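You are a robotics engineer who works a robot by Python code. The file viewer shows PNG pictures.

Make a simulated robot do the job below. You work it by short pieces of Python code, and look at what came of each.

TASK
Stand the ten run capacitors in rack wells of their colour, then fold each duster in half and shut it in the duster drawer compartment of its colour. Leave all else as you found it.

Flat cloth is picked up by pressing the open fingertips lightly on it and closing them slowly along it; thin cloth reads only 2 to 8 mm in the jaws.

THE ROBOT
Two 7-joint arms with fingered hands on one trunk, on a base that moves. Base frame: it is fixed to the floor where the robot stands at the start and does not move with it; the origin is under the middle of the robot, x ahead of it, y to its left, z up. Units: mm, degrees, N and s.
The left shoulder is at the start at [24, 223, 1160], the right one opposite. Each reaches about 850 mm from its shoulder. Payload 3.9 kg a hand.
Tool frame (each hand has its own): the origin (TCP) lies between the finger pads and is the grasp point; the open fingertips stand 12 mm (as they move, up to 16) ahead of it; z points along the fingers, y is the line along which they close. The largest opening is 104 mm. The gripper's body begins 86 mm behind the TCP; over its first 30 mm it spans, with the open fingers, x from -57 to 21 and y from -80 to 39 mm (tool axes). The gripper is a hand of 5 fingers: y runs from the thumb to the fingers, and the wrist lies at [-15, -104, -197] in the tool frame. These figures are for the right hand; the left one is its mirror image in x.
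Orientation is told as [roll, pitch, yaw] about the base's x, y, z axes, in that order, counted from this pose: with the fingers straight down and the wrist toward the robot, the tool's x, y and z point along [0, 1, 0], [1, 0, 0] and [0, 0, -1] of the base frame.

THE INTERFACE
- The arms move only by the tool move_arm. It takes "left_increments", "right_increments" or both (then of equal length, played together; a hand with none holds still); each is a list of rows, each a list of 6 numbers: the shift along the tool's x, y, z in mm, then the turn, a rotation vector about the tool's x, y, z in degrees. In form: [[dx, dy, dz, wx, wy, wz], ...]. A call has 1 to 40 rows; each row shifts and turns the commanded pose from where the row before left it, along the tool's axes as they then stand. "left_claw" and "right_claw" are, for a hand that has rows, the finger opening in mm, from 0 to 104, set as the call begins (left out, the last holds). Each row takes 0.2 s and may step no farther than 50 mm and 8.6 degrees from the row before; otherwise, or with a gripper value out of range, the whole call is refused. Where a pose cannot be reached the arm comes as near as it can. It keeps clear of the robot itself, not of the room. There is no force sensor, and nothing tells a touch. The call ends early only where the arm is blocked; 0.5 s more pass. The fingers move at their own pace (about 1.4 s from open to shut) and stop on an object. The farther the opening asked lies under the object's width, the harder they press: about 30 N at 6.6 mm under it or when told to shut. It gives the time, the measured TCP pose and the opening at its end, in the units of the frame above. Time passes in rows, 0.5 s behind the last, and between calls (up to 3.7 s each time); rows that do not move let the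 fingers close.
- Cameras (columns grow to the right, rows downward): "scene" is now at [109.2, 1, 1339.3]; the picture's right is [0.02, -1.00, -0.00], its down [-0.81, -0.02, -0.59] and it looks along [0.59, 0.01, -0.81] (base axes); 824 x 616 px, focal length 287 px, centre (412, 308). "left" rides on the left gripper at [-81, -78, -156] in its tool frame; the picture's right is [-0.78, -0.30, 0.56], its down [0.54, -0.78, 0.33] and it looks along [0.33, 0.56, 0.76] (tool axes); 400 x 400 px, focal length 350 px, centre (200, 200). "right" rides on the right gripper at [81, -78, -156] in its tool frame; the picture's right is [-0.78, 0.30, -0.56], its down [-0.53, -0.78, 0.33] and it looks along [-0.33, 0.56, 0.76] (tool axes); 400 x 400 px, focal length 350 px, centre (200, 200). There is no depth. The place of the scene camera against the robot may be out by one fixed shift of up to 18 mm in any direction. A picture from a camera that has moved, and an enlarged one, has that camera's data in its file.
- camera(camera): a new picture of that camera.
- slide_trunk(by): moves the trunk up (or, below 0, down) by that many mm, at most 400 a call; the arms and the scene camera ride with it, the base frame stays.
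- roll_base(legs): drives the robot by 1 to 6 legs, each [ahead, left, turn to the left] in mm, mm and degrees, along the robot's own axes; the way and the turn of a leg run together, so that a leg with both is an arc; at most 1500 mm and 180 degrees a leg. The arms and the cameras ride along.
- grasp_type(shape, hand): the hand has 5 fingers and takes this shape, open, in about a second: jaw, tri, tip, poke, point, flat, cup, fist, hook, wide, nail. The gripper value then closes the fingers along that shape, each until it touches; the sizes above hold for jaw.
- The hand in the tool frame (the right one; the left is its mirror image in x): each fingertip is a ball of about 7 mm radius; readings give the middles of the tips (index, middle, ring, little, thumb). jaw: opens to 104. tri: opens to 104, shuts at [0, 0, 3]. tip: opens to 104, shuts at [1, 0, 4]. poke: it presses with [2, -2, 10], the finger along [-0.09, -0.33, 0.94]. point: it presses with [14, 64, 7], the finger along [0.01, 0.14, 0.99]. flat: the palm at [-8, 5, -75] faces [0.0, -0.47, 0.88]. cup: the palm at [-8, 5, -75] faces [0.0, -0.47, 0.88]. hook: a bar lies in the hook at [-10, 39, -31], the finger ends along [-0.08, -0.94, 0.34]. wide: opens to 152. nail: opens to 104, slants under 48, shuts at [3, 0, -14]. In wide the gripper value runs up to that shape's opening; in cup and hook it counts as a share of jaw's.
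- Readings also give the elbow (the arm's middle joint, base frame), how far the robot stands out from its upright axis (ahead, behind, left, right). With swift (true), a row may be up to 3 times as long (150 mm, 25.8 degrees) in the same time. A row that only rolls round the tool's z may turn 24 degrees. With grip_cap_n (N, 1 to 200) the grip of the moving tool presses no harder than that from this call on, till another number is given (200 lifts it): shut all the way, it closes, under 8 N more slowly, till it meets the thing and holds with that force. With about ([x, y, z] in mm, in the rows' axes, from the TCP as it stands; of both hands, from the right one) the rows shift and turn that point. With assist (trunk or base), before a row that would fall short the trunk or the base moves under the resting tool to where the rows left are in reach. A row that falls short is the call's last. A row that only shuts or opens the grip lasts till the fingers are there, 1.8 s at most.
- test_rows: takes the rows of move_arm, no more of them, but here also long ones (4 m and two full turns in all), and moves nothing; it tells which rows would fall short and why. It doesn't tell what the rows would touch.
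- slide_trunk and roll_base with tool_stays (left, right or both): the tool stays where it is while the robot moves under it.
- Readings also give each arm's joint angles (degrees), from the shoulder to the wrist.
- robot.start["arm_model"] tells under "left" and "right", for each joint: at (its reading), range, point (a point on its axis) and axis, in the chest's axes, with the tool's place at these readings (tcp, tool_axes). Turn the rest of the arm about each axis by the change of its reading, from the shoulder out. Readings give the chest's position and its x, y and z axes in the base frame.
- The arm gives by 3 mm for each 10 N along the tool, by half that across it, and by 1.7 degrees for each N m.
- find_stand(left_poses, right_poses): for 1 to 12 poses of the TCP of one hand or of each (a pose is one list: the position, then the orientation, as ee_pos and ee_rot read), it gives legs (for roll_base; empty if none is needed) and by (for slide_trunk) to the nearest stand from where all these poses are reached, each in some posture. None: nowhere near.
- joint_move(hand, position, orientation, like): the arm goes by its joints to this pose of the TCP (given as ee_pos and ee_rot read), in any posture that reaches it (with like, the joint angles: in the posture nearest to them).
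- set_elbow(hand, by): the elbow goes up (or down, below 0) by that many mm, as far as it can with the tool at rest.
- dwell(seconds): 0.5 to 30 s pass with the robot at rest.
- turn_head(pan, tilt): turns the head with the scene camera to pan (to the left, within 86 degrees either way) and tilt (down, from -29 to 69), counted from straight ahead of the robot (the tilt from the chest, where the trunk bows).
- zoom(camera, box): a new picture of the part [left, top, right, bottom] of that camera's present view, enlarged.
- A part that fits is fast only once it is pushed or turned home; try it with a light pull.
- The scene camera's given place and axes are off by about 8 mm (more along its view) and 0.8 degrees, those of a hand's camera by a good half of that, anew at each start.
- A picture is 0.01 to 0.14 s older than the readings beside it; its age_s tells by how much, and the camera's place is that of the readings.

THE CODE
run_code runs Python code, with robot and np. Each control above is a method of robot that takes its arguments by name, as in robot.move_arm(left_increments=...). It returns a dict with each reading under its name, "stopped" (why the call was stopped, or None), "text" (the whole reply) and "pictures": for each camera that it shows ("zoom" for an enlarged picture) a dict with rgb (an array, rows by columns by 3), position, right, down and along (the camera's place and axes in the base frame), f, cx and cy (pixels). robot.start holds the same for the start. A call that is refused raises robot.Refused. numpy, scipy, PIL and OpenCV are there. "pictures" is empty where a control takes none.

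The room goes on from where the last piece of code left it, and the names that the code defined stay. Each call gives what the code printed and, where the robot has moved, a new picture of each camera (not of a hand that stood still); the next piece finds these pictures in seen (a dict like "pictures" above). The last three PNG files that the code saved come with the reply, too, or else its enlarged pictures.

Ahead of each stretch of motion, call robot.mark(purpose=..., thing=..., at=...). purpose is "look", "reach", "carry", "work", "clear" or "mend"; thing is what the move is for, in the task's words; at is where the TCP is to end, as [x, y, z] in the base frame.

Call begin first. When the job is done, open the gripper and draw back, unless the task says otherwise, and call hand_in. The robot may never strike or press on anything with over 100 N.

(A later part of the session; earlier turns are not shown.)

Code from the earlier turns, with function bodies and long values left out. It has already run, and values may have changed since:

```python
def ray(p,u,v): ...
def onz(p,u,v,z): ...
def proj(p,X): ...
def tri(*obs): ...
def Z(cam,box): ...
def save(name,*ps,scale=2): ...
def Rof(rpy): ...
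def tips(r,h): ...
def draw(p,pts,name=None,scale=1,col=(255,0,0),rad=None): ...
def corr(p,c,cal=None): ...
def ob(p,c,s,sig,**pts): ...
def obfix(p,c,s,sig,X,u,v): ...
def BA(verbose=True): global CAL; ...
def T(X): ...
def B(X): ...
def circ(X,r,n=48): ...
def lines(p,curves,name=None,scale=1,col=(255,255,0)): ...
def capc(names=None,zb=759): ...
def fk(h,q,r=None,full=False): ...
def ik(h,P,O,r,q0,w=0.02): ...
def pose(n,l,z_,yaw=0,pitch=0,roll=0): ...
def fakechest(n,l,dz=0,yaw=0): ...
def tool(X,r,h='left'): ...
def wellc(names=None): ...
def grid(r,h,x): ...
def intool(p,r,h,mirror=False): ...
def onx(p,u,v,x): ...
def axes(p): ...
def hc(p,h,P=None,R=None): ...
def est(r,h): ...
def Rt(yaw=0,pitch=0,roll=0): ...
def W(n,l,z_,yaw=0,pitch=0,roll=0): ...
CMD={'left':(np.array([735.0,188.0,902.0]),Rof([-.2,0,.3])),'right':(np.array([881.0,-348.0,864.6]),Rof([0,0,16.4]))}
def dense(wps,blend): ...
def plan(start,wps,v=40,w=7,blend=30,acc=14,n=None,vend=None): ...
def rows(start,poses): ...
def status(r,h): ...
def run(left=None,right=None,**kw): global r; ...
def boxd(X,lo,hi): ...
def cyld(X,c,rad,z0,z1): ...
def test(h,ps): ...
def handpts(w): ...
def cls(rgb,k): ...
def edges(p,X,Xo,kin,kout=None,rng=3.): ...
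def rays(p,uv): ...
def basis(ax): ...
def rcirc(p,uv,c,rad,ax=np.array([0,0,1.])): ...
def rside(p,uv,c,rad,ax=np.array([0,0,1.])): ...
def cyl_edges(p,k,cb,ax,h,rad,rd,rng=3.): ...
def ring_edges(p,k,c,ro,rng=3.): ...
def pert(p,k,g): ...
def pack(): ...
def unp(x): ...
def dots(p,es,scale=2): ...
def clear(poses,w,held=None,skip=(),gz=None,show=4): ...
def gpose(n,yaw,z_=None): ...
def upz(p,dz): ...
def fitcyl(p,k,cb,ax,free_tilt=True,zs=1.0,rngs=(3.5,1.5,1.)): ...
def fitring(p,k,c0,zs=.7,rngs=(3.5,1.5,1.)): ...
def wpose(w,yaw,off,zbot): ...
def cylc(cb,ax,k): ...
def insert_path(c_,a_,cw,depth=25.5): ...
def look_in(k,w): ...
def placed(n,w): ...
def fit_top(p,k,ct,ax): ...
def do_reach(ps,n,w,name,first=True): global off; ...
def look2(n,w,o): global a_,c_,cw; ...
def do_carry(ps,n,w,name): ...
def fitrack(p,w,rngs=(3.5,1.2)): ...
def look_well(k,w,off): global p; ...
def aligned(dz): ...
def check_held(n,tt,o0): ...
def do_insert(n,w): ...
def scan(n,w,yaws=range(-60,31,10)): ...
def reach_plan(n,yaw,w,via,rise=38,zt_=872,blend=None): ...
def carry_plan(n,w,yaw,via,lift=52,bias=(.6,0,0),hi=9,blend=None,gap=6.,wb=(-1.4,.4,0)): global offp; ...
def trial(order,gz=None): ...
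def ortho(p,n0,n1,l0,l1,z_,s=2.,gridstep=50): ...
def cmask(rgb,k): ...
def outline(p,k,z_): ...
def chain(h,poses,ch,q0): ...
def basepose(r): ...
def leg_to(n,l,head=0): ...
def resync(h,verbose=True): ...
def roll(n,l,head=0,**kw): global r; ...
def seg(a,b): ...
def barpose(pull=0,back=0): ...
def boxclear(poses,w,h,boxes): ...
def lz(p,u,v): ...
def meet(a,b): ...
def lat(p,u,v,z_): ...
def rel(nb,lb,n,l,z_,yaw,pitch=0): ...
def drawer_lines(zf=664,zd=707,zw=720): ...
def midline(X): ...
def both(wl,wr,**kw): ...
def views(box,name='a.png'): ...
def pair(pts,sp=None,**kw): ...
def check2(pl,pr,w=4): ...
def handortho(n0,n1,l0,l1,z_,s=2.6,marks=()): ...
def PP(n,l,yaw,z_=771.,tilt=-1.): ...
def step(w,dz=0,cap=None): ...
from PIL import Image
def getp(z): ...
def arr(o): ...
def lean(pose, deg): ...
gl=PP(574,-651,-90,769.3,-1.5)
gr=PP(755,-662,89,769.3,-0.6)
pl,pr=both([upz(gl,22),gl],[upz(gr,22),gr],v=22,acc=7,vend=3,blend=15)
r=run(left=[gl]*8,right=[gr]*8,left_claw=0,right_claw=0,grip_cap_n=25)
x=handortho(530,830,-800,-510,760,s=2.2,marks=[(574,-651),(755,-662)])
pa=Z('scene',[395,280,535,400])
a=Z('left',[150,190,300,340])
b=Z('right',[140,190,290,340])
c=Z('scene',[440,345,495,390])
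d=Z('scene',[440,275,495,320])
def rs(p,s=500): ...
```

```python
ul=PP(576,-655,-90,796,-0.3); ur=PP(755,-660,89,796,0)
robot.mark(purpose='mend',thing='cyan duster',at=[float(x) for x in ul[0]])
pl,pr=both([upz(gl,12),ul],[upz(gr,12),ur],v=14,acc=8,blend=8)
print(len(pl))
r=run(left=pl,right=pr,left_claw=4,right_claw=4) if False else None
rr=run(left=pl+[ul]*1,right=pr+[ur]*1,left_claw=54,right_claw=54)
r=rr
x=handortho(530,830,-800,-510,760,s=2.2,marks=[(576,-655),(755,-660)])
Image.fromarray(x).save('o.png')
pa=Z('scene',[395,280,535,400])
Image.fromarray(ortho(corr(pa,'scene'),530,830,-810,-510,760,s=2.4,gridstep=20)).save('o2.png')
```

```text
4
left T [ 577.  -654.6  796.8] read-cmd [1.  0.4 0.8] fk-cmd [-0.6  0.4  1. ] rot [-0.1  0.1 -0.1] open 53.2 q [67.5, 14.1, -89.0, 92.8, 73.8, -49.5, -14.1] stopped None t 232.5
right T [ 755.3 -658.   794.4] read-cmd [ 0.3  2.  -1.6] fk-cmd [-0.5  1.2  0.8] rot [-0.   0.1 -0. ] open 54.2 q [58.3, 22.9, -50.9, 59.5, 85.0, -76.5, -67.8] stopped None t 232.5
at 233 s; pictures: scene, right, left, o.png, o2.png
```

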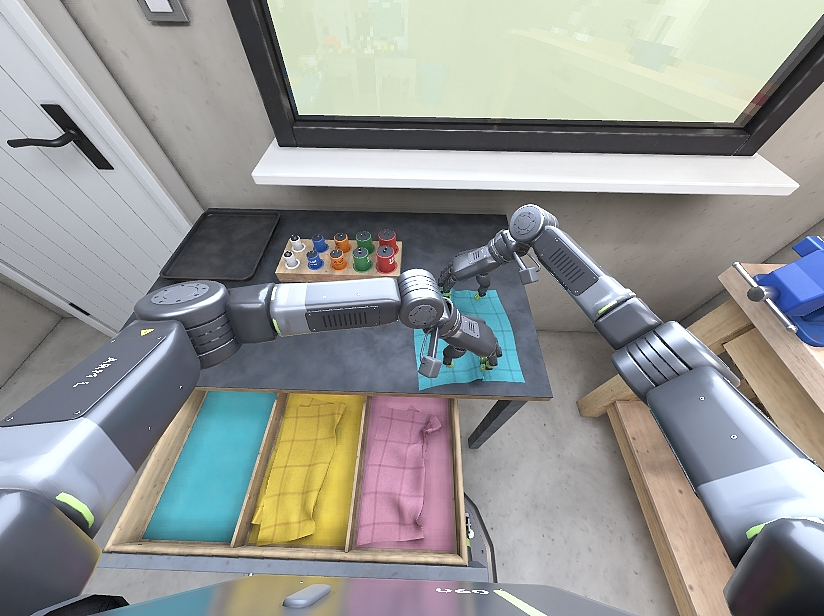

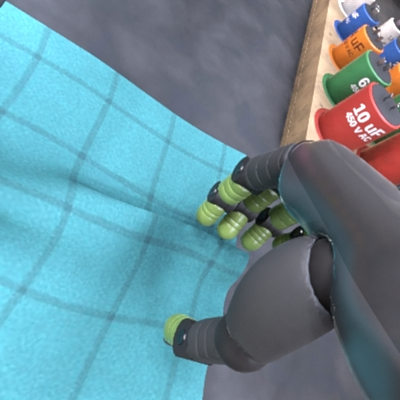

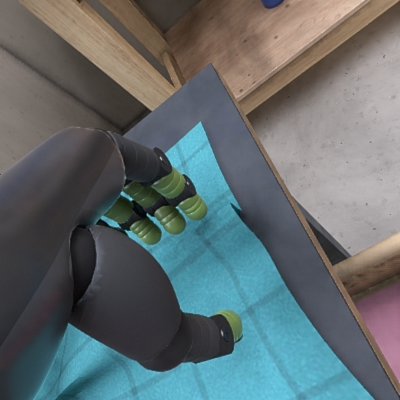

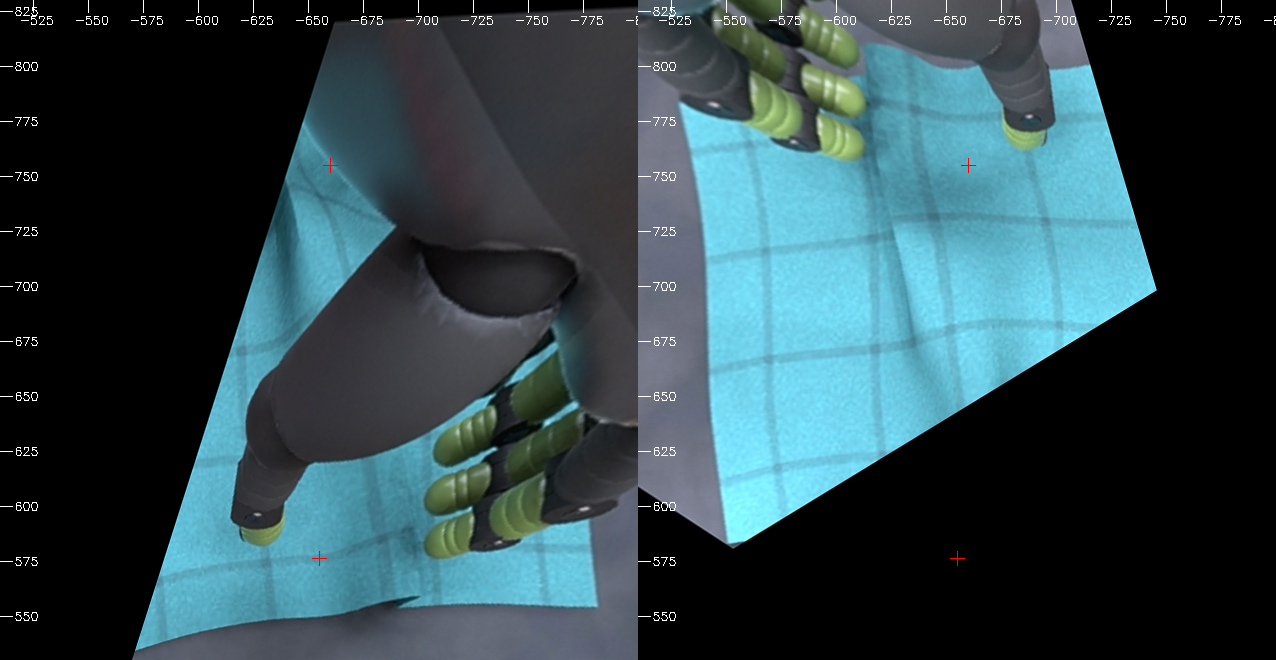

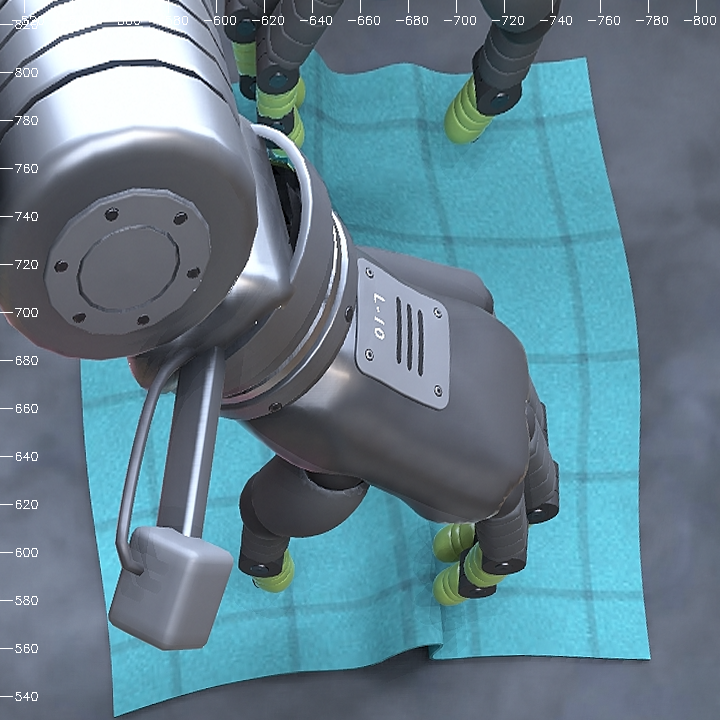

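```python
gl=PP(579,-668,-86,769.2,-0.5); gr=PP(756,-655,94,769.2,0)
robot.mark(purpose='mend',thing='cyan duster',at=[float(x) for x in gl[0]])
pl,pr=both([upz(gl,20),gl],[upz(gr,20),gr],v=14,acc=6,vend=3,blend=8)
print(len(pl),[np.round(T(p[0]),1) for p in pl])
check2(pl,pr,60)
r=run(left=pl,right=pr,left_claw=58,right_claw=62,grip_cap_n=25)
print(np.round([T(t) for t in tips(r,'left')],1)); print(np.round([T(t) for t in tips(r,'right')],1))
x=handortho(530,830,-800,-510,760,s=2.2,marks=[(579,-668),(756,-655)])
Image.fromarray(x).save('o.png')
pa=Z('scene',[395,280,535,400])
Image.fromarray(ortho(corr(pa,'scene'),530,830,-810,-510,760,s=2.4,gridstep=20)).save('o2.png')
```

```text
6 [array([ 576.8, -658.3,  794.3]), array([ 578.3, -665. ,  789.8]), array([ 579. , -668. ,  781.7]), array([ 579. , -668. ,  775.3]), array([ 579. , -668. ,  771.1]), array([ 579. , -668. ,  769.2])]
6 L {'top': (-0.1, 5, 31), 'front': (267.1, 5, 62), 'wl': (510.5, 5, 61), 'd1': (352.0, 5, 61), 'd2': (188.5, 5, 31), 'wr': (39.0, 5, 31), 'floor': (94.9, 5, 31)}
  R {'top': (-0.3, 5, 9), 'front': (430.8, 5, 62), 'wl': (575.5, 5, 16), 'd1': (394.7, 5, 7), 'd2': (227.9, 5, 9), 'wr': (145.2, 5, 9), 'floor': (169.7, 5, 9)}
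every row is in reach

left T [ 578.6 -669.9  772.7] read-cmd [-0.4 -1.9  3.5] fk-cmd [-2.1  0.1  4.9] rot [-0.  -0.2 -0.1] open 56.2 q [65.6, 11.6, -91.0, 89.2, 68.8, -46.3, -9.2] stopped None t 234.2
right T [ 753.5 -654.5  772.3] read-cmd [-2.5  0.5  3.1] fk-cmd [-2.2  1.6  5.8] rot [ 0.2  0.2 -0.1] open 61.5 q [58.7, 19.1, -51.3, 51.2, 85.8, -77.5, -77.0] stopped None t 234.2
[[ 574.7 -705.3  768.8]
 [ 592.5 -705.3  769.1]
 [ 607.9 -704.9  772.8]
 [ 623.9 -705.9  785. ]
 [ 575.7 -633.1  769. ]]
[[ 745.4 -617.4  768.4]
 [ 761.5 -615.9  767.7]
 [ 778.3 -614.3  772.4]
 [ 794.  -610.5  784.4]
 [ 756.1 -693.3  768.6]]
at 234 s; pictures: scene, right, left, o.png, o2.png
```

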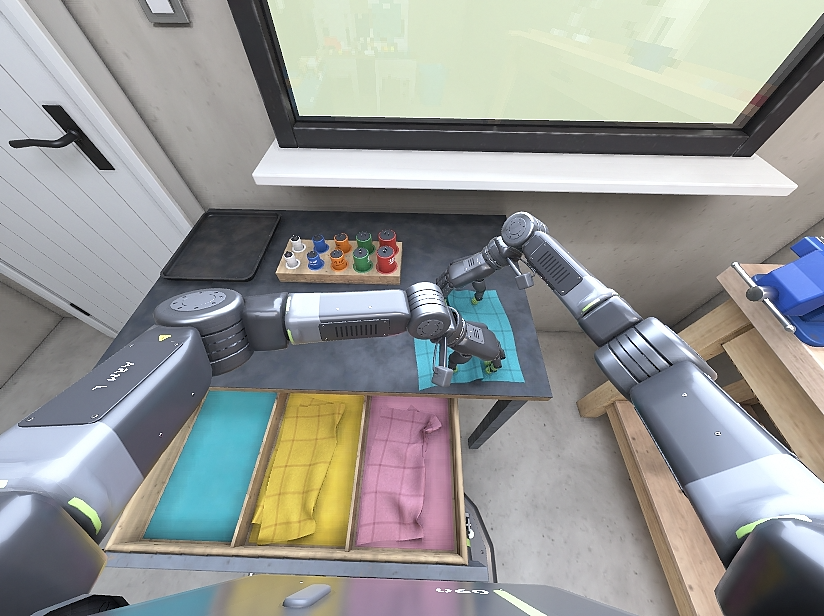

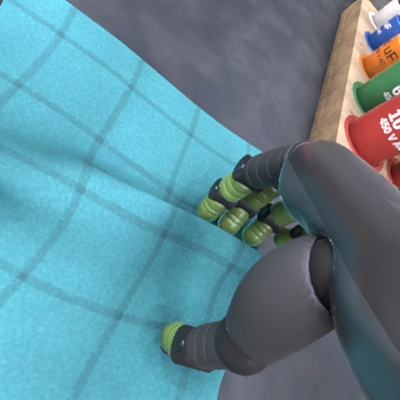

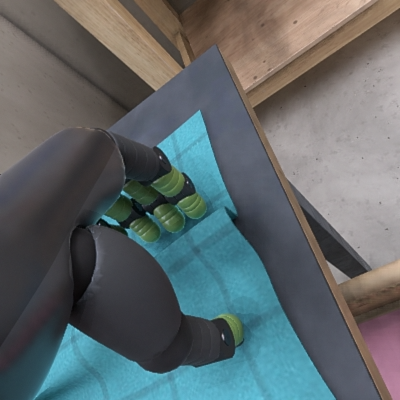

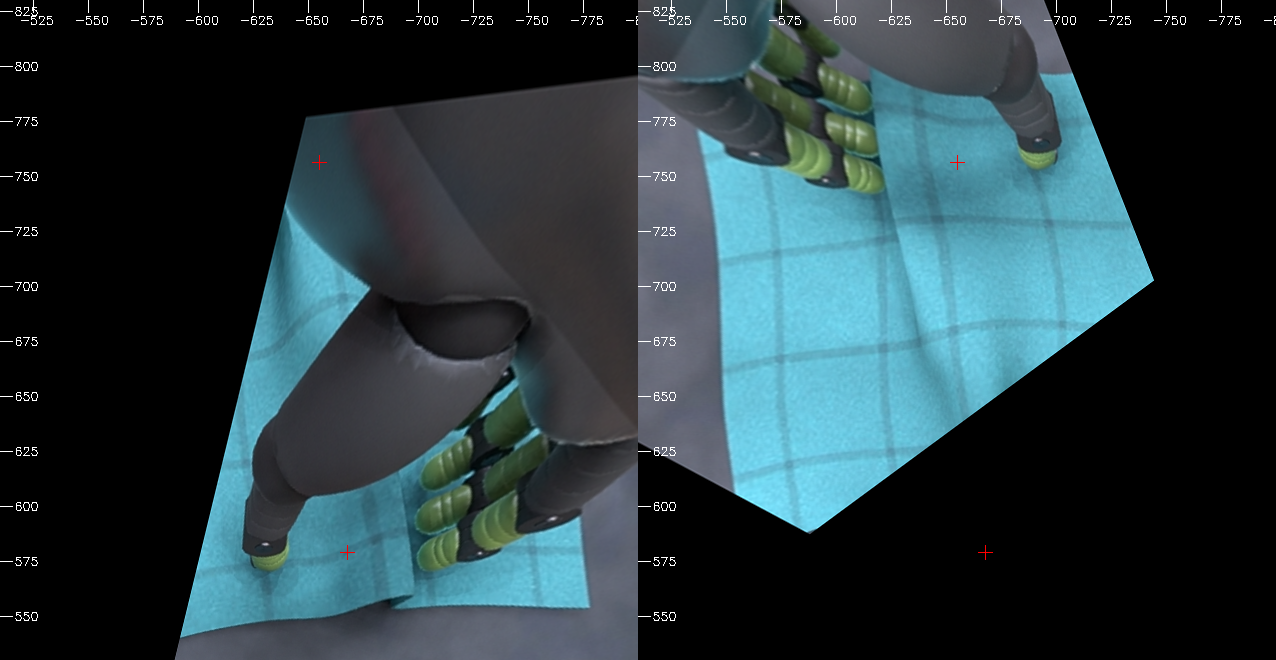

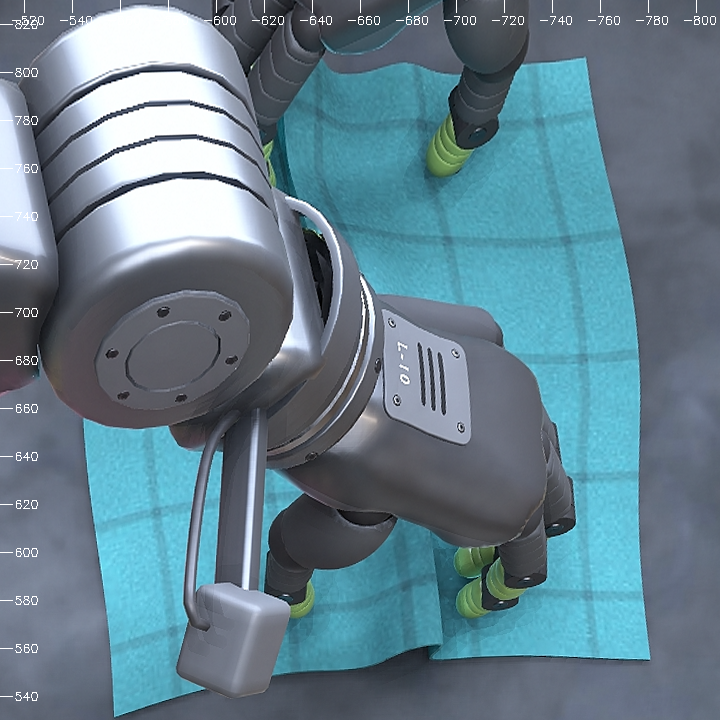

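```python
r=run(left=[gl]*9,right=[gr]*9,left_claw=0,right_claw=0,grip_cap_n=25)
print(r['left_fingertips'],r['right_fingertips'])
x=handortho(530,830,-800,-510,760,s=2.2,marks=[(579,-668),(756,-655)])
Image.fromarray(x).save('o.png')
pa=Z('scene',[395,280,535,400])
Image.fromarray(ortho(corr(pa,'scene'),530,830,-810,-510,760,s=2.4,gridstep=20)).save('o2.png')
```

```text
left T [ 579.  -668.2  770.4] read-cmd [-0.  -0.2  1.2] fk-cmd [-1.3  0.5  3.5] rot [-0.2 -0.2 -0. ] open 20.9 q [65.4, 11.7, -91.0, 89.1, 68.7, -45.9, -9.4] stopped None t 236.6
right T [ 755.  -651.8  771.8] read-cmd [-1.   3.2  2.6] fk-cmd [-2.3  5.   5.6] rot [0.4 0.1 0.1] open 30.9 q [58.7, 18.9, -51.4, 51.3, 85.8, -77.4, -77.0] stopped None t 236.6
[[-5.0, 14.1, 0.2], [11.2, 5.1, 2.3], [27.4, 13.0, 0.1], [41.6, 14.6, -12.1], [-1.5, -2.1, -4.7]] [[5.4, 27.2, 4.2], [-9.6, 20.6, 3.2], [-27.5, 22.6, 0.4], [-42.5, 24.9, -11.9], [2.7, -7.8, -1.7]]
at 237 s; pictures: scene, right, left, o.png, o2.png
```

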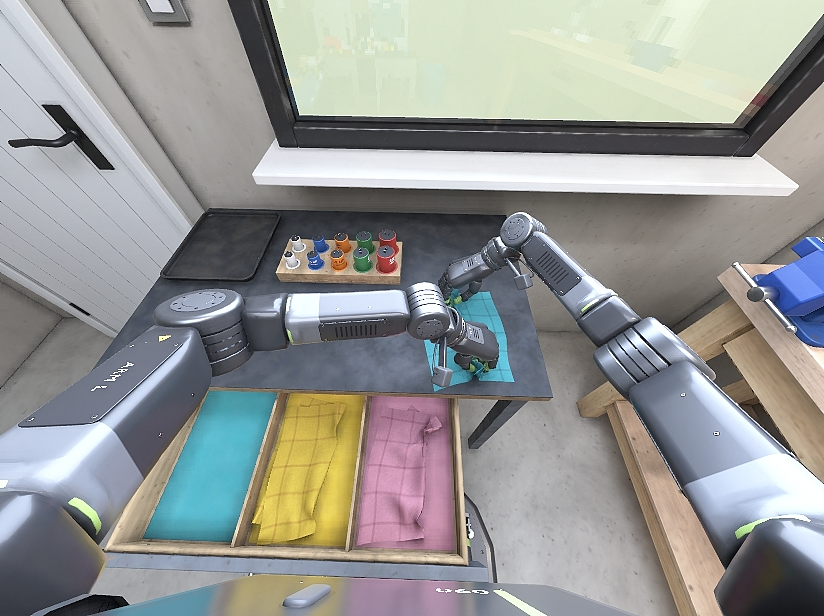

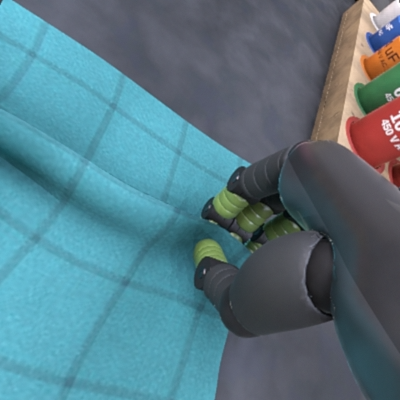

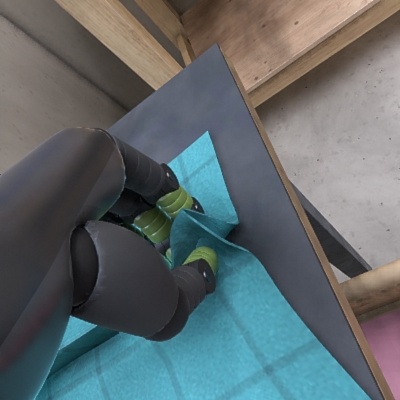

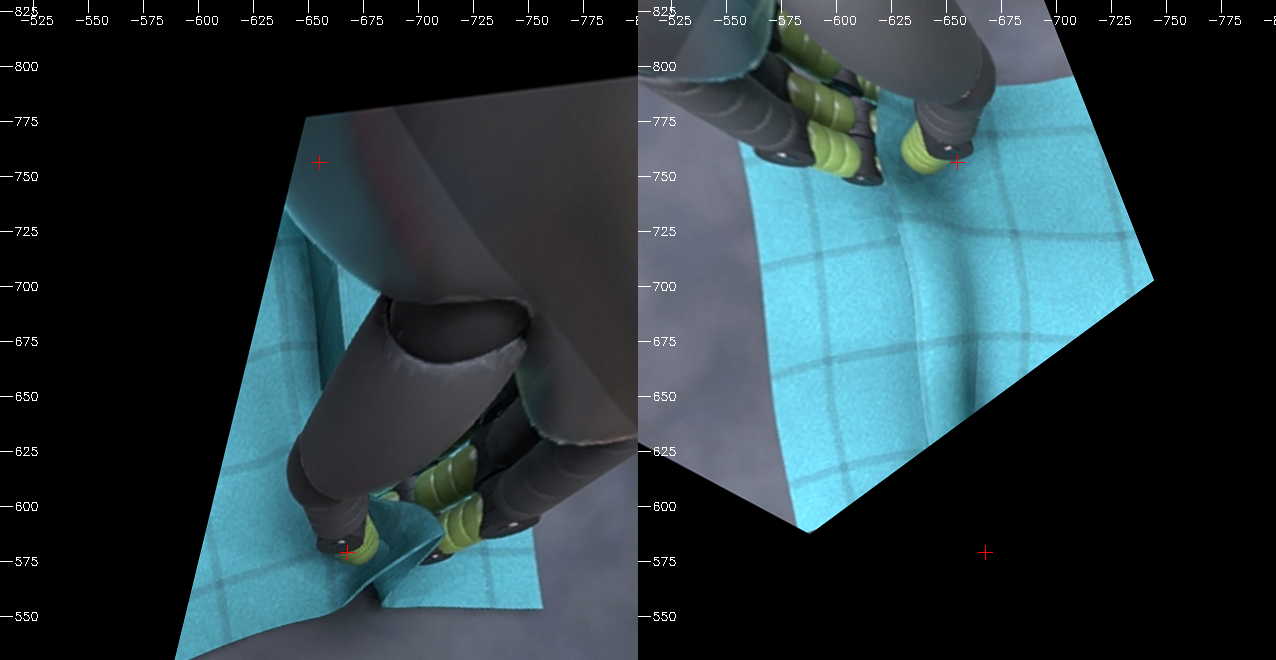

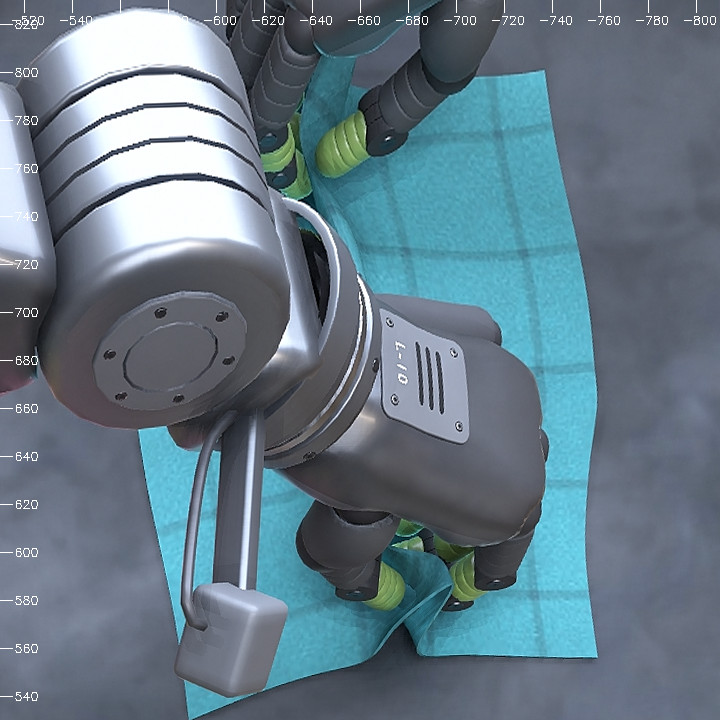

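```python
r=robot.dwell(seconds=0.5)
print(r['left_opening'],r['right_opening'],r['left_fingertips'],r['right_fingertips'])
print(np.round([T(t) for t in tips(r,'left')],1)); print(np.round([T(t) for t in tips(r,'right')],1))
a=Z('left',[130,170,280,320]); b=Z('right',[140,170,290,320]); c=Z('scene',[450,345,505,390]); d=Z('scene',[430,275,485,320])
Image.fromarray(np.hstack([rs(a),rs(c)])).save('o.png')
Image.fromarray(np.hstack([rs(b),rs(d)])).save('o2.png')
```

```text
8.4 16.6 [[-6.1, 12.8, 3.1], [6.6, 2.3, 3.5], [27.1, 2.6, 0.8], [42.5, 6.0, -11.2], [-4.7, -3.2, -2.1]] [[5.3, 16.6, 3.0], [-10.8, 15.1, 3.2], [-27.6, 12.3, 0.0], [-41.7, 16.0, -12.6], [3.1, 5.9, -5.3]]
[[ 576.1 -683.2  769. ]
 [ 588.  -671.9  768.5]
 [ 608.5 -670.8  771.3]
 [ 624.  -673.   783.5]
 [ 576.4 -667.1  773.9]]
[[ 748.5 -634.5  769.6]
 [ 764.7 -634.8  769.4]
 [ 781.6 -636.4  772.6]
 [ 795.4 -631.8  785.2]
 [ 751.5 -645.   777.8]]
at 238 s; pictures: scene, right, left, o.png, o2.png
```

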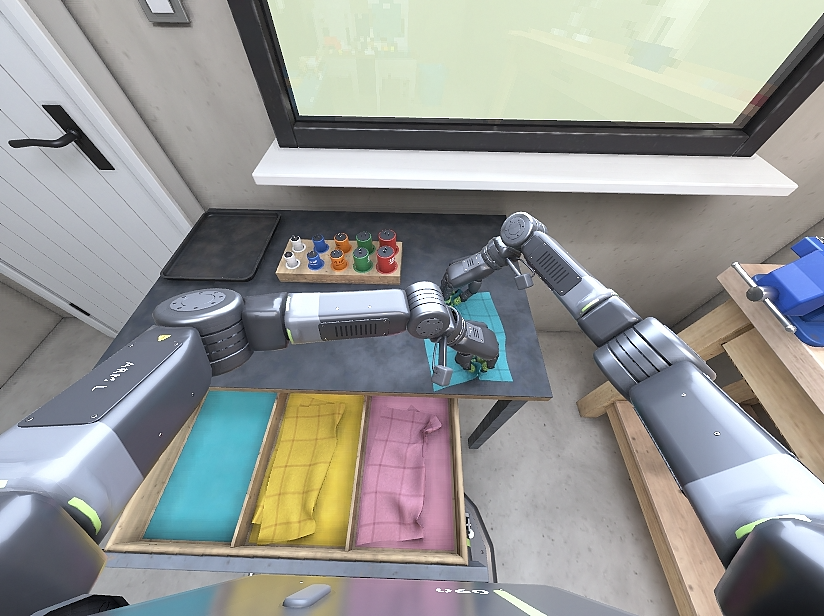

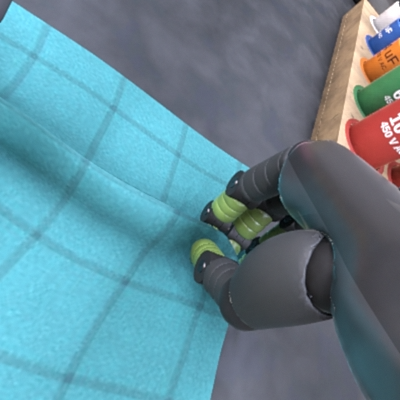

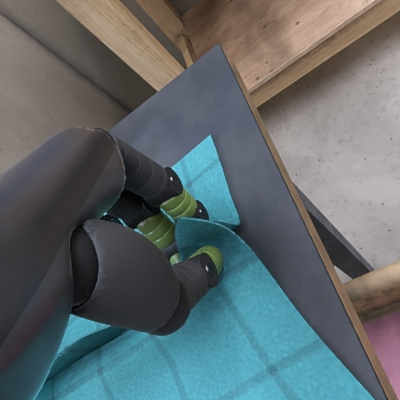

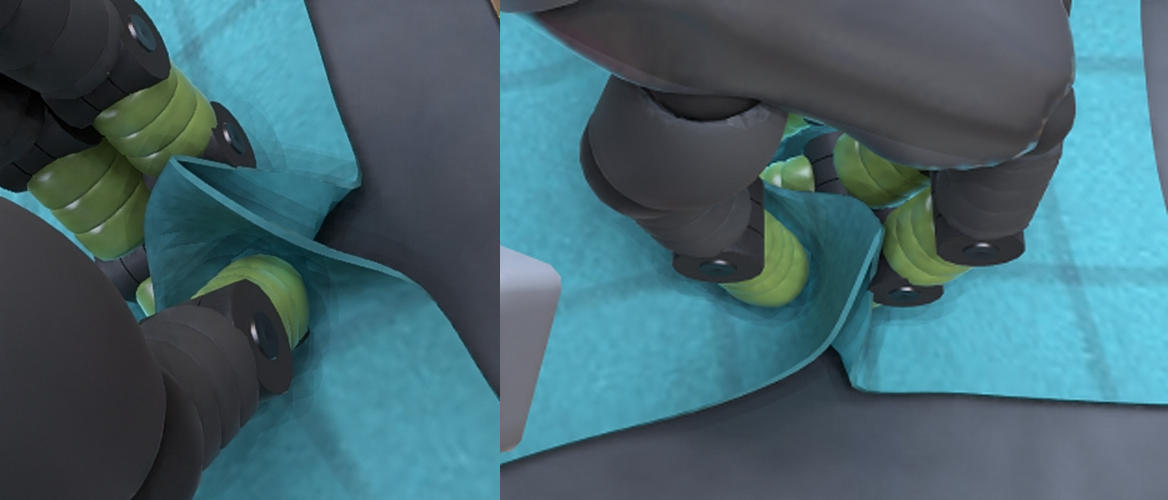

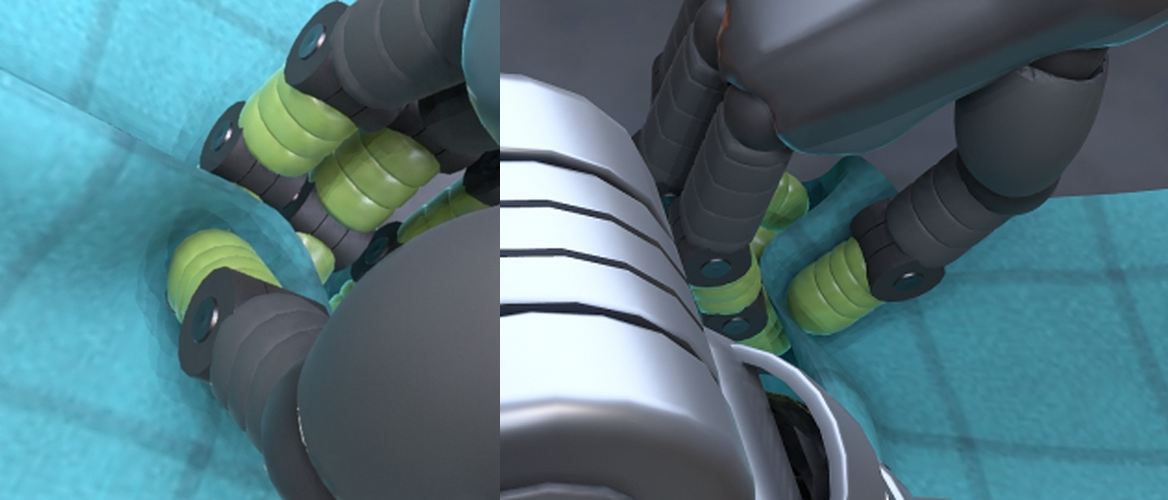

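```python
print(r['time_s'],{h:np.round(T(CMD[h][0]),1) for h in CMD})
x=handortho(510,830,-800,-510,760,s=2.2,marks=[(579,-672),(756,-640)])
Image.fromarray(x).save('o.png')
pa=Z('scene',[395,280,535,400])
Image.fromarray(ortho(corr(pa,'scene'),510,830,-810,-510,760,s=2.4,gridstep=20)).save('o2.png')
```

```text
237.4 {'left': array([ 579. , -668. ,  769.2]), 'right': array([ 756. , -655. ,  769.2])}
at 238 s; pictures: o.png, o2.png
```

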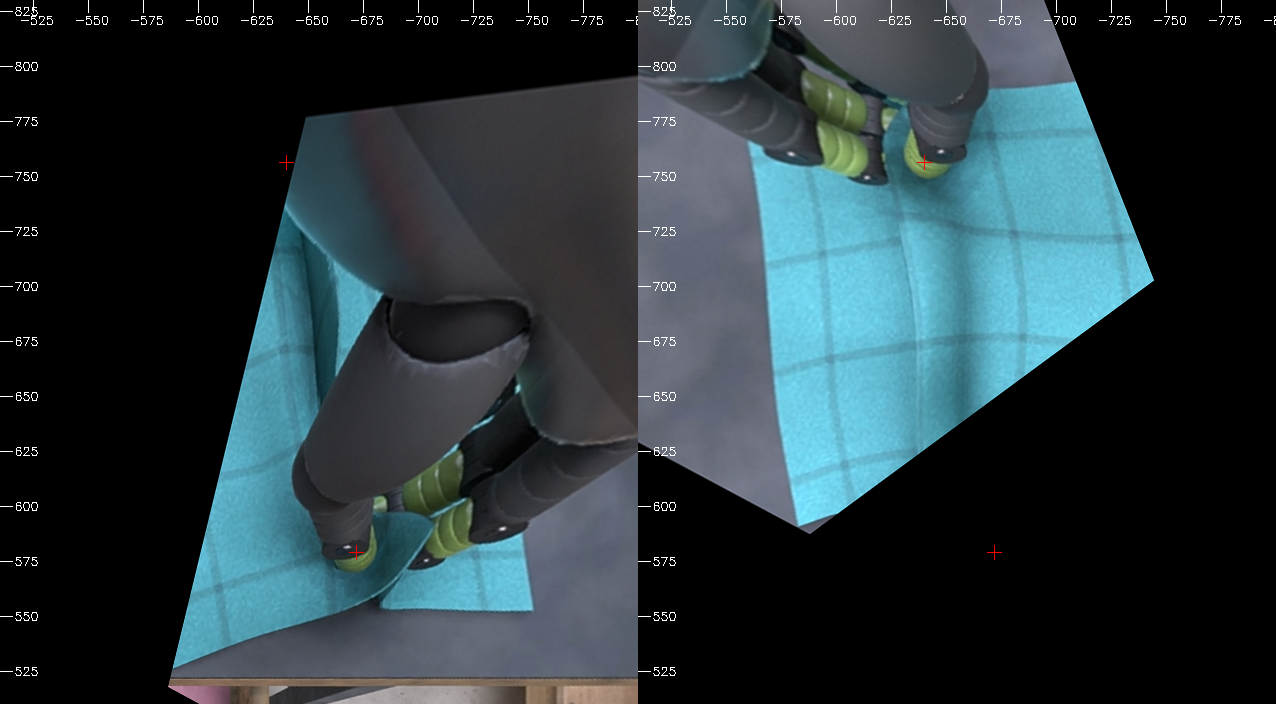

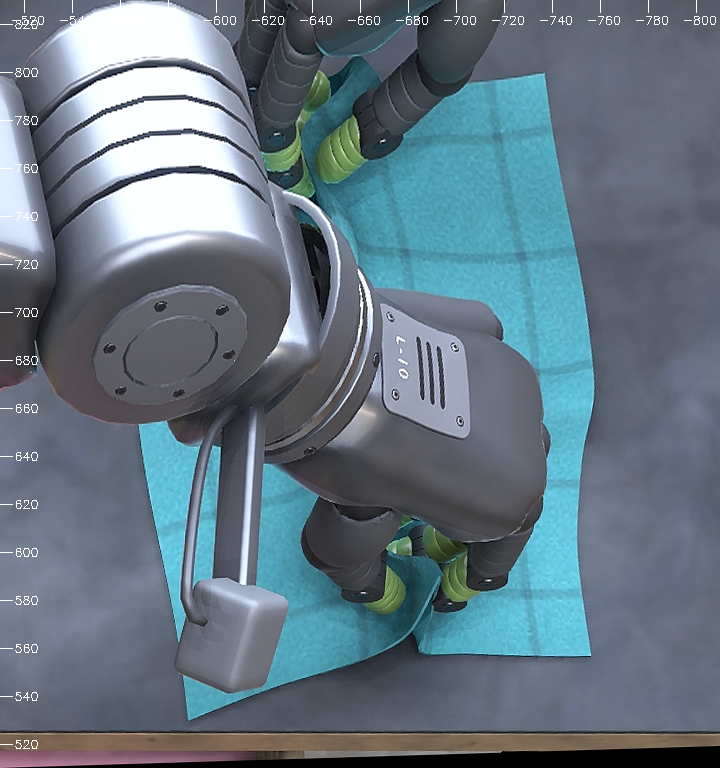

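```python
robot.mark(purpose='mend',thing='cyan duster',at=[float(x) for x in gr[0]])
g2=PP(756,-651,94,770.5,0.3)
r=run(right=[g2]*4,right_claw=56)
print(r['left_opening'],r['right_opening'],r['left_fingertips'],r['right_fingertips'])
print(np.round([T(t) for t in tips(r,'right')],1))
x=handortho(510,830,-800,-510,760,s=2.2,marks=[(579,-672),(756,-645)])
Image.fromarray(x).save('o.png')
pa=Z('scene',[395,280,535,400])
Image.fromarray(ortho(corr(pa,'scene'),510,830,-810,-510,760,s=2.4,gridstep=20)).save('o2.png')
```

```text
right T [ 755.4 -649.   771.7] read-cmd [-0.6  2.   1.2] fk-cmd [-2.5  2.5  4.8] rot [0.4 0.1 0.2] open 60.7 q [58.7, 18.8, -51.5, 51.6, 85.5, -77.3, -76.6] stopped None t 239.4
4.6 60.7 [[-4.1, 11.9, 2.8], [10.1, 0.0, 3.7], [26.8, 0.3, 1.2], [43.3, 2.4, -11.9], [-4.1, -2.3, -1.4]] [[5.8, 36.1, 3.8], [-11.4, 40.5, 3.7], [-28.2, 35.1, -0.1], [-42.1, 37.5, -12.4], [0.3, -37.7, 2.7]]
[[ 747.  -613.4  768. ]
 [ 763.9 -607.8  768.1]
 [ 781.  -612.   771.9]
 [ 794.7 -608.6  784.2]
 [ 757.8 -686.6  768.9]]
at 241 s; pictures: scene, right, o.png, o2.png
```

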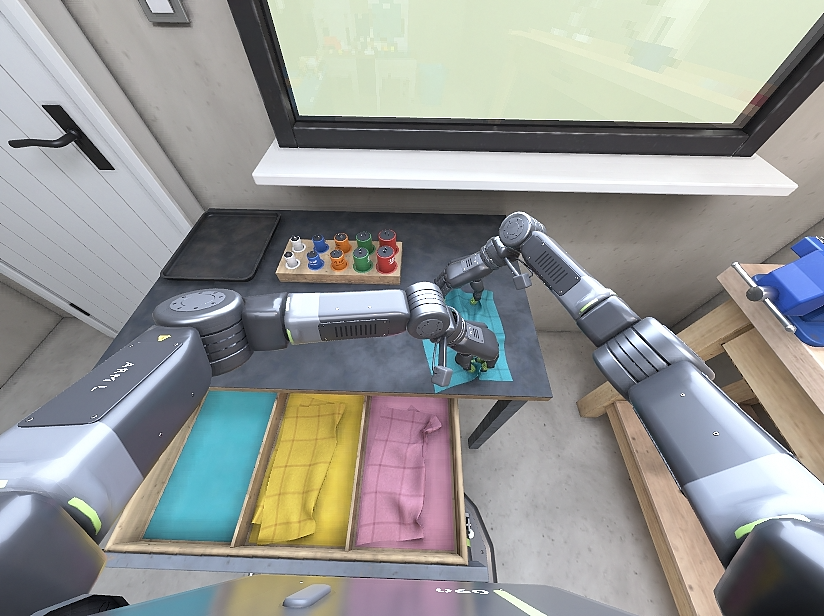

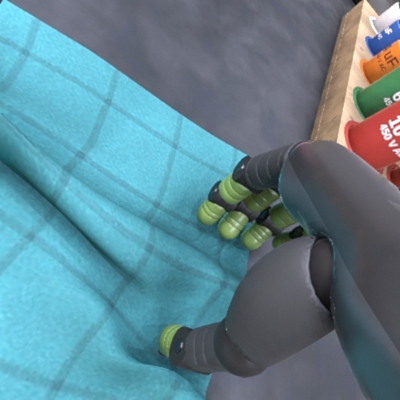

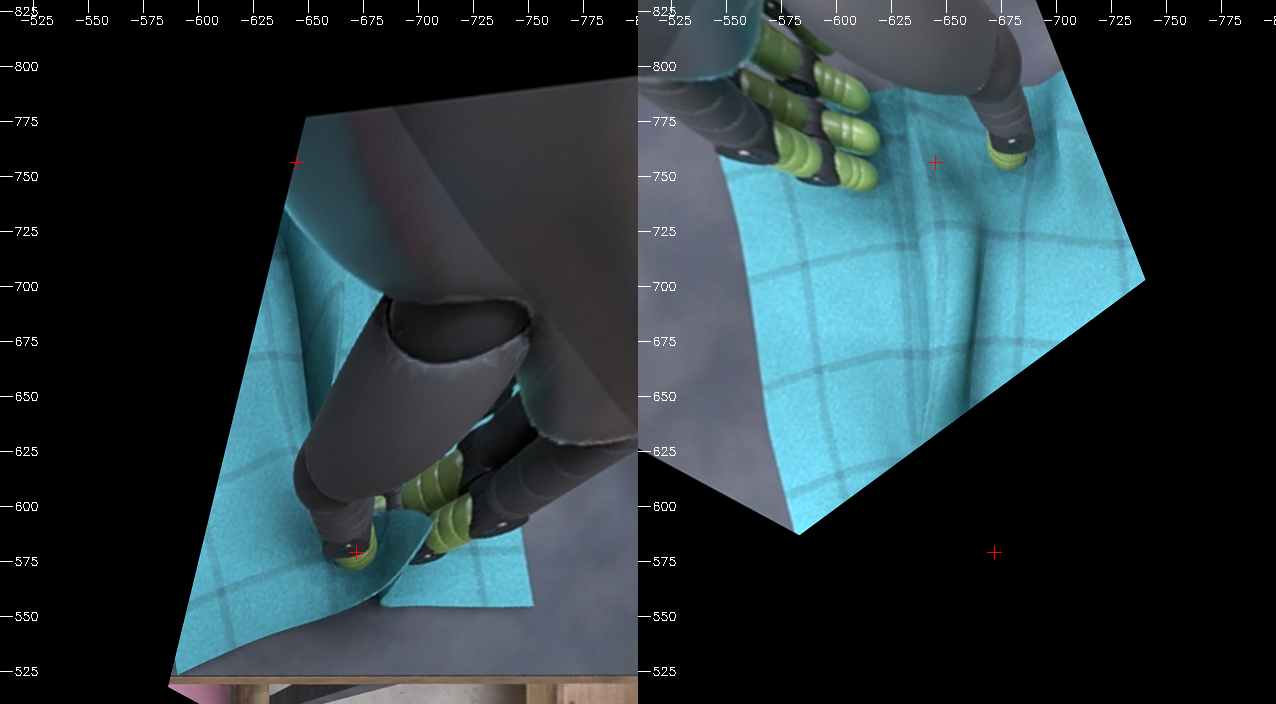

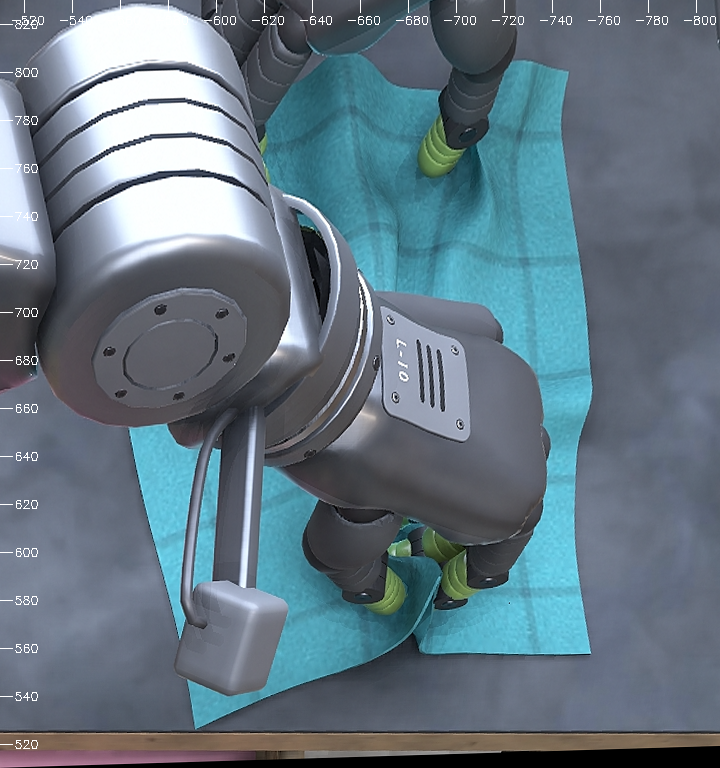

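```python
g2=PP(756,-653,94,770.6,-0.3)
r=run(right=[g2]*10,right_claw=0,grip_cap_n=25)
print(r['left_opening'],r['right_opening'],r['left_fingertips'],r['right_fingertips'])
print(np.round([T(t) for t in tips(r,'right')],1))
x=handortho(510,830,-800,-510,760,s=2.2,marks=[(579,-672),(756,-653)])
Image.fromarray(x).save('o.png')
pa=Z('scene',[395,280,535,400])
Image.fromarray(ortho(corr(pa,'scene'),510,830,-810,-510,760,s=2.4,gridstep=20)).save('o2.png')
```

```text
right T [ 757.2 -652.2  772.2] read-cmd [1.2 0.8 1.6] fk-cmd [-1.3  2.6  4.9] rot [ 0.2 -0.2 -0.3] open 54.9 q [58.6, 19.0, -51.2, 51.6, 85.6, -77.2, -76.8] stopped None t 243.3
4.6 54.9 [[-4.1, 11.9, 2.8], [10.1, 0.0, 3.7], [26.8, 0.3, 1.2], [43.3, 2.4, -11.9], [-4.1, -2.3, -1.4]] [[6.0, 35.6, 4.7], [-10.7, 35.0, 4.1], [-28.2, 36.5, 0.7], [-41.9, 38.1, -12.2], [-0.2, -35.8, 3.4]]
[[ 748.9 -617.   767.7]
 [ 765.6 -616.5  768.4]
 [ 782.9 -613.9  771.9]
 [ 796.4 -611.5  784.8]
 [ 759.7 -687.8  768.6]]
at 243 s; pictures: scene, right, o.png, o2.png
```

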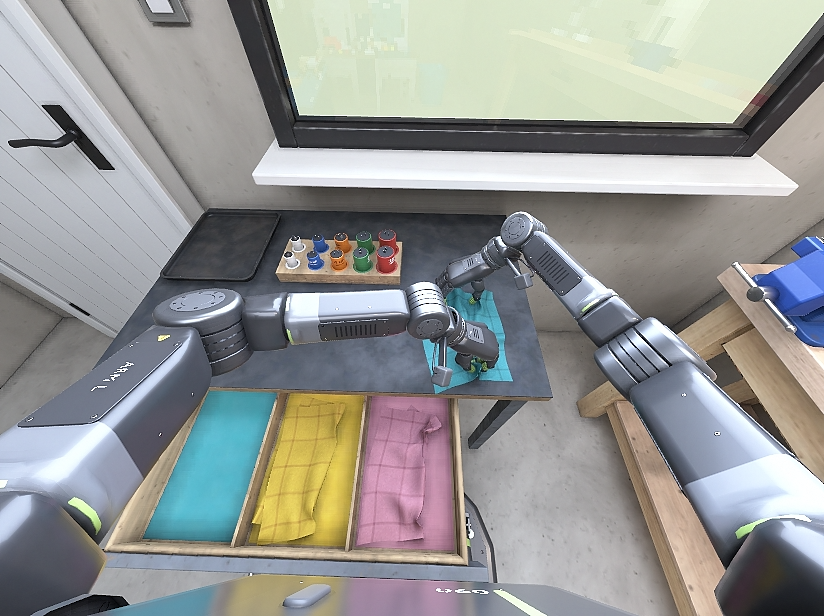

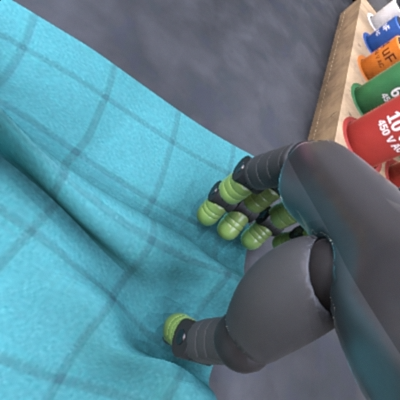

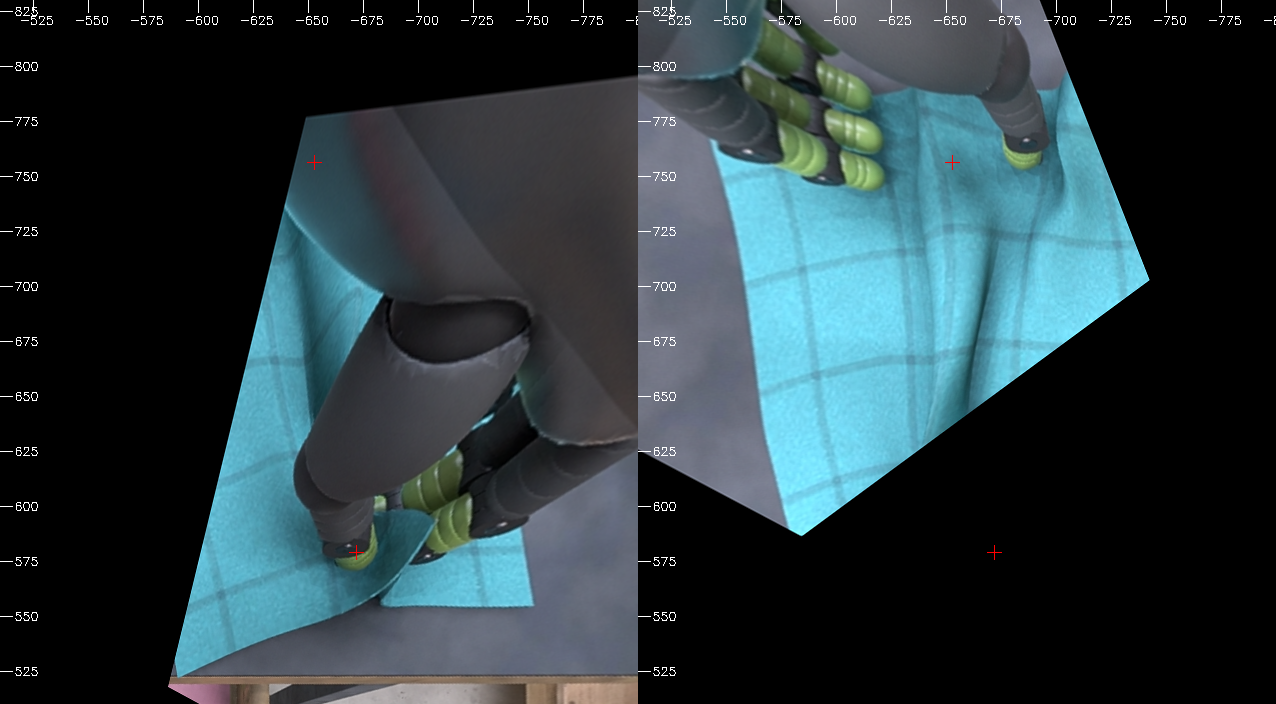

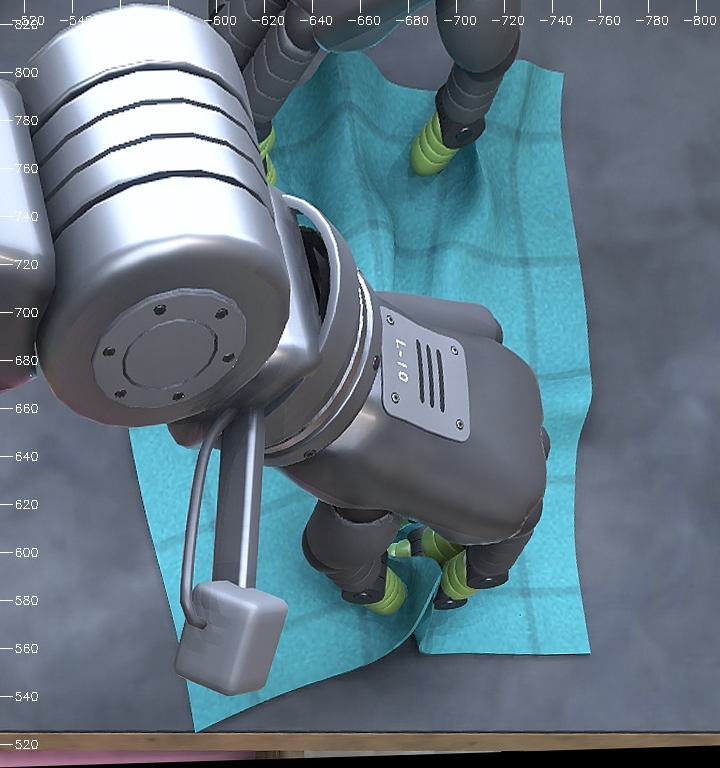

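```python
r=run(right=[g2]*7,right_claw=0,grip_cap_n=200)
print(r['left_opening'],r['right_opening'],r['left_fingertips'],r['right_fingertips'])
print(np.round([T(t) for t in tips(r,'right')],1))
x=handortho(510,830,-800,-510,760,s=2.2,marks=[(579,-672),(756,-653)])
Image.fromarray(x).save('o.png')
pa=Z('scene',[395,280,535,400])
Image.fromarray(ortho(corr(pa,'scene'),510,830,-810,-510,760,s=2.4,gridstep=20)).save('o2.png')
```

```text
right T [ 757.2 -652.5  772.5] read-cmd [1.2 0.5 1.9] fk-cmd [-1.3  1.9  5.3] rot [ 0.2 -0.2 -0.3] open 57.5 q [58.6, 19.1, -51.2, 51.7, 85.6, -77.2, -76.8] stopped None t 245.2
4.6 57.5 [[-4.1, 11.9, 2.8], [10.1, 0.0, 3.7], [26.8, 0.3, 1.2], [43.3, 2.4, -11.9], [-4.1, -2.3, -1.4]] [[6.0, 35.6, 4.7], [-10.7, 35.0, 4.1], [-28.2, 36.5, 0.7], [-41.9, 38.1, -12.2], [0.0, -37.5, 2.8]]
[[ 748.9 -617.3  768. ]
 [ 765.6 -616.8  768.7]
 [ 782.9 -614.2  772.2]
 [ 796.4 -611.8  785.1]
 [ 759.6 -689.9  769.4]]
at 245 s; pictures: scene, o.png, o2.png
```

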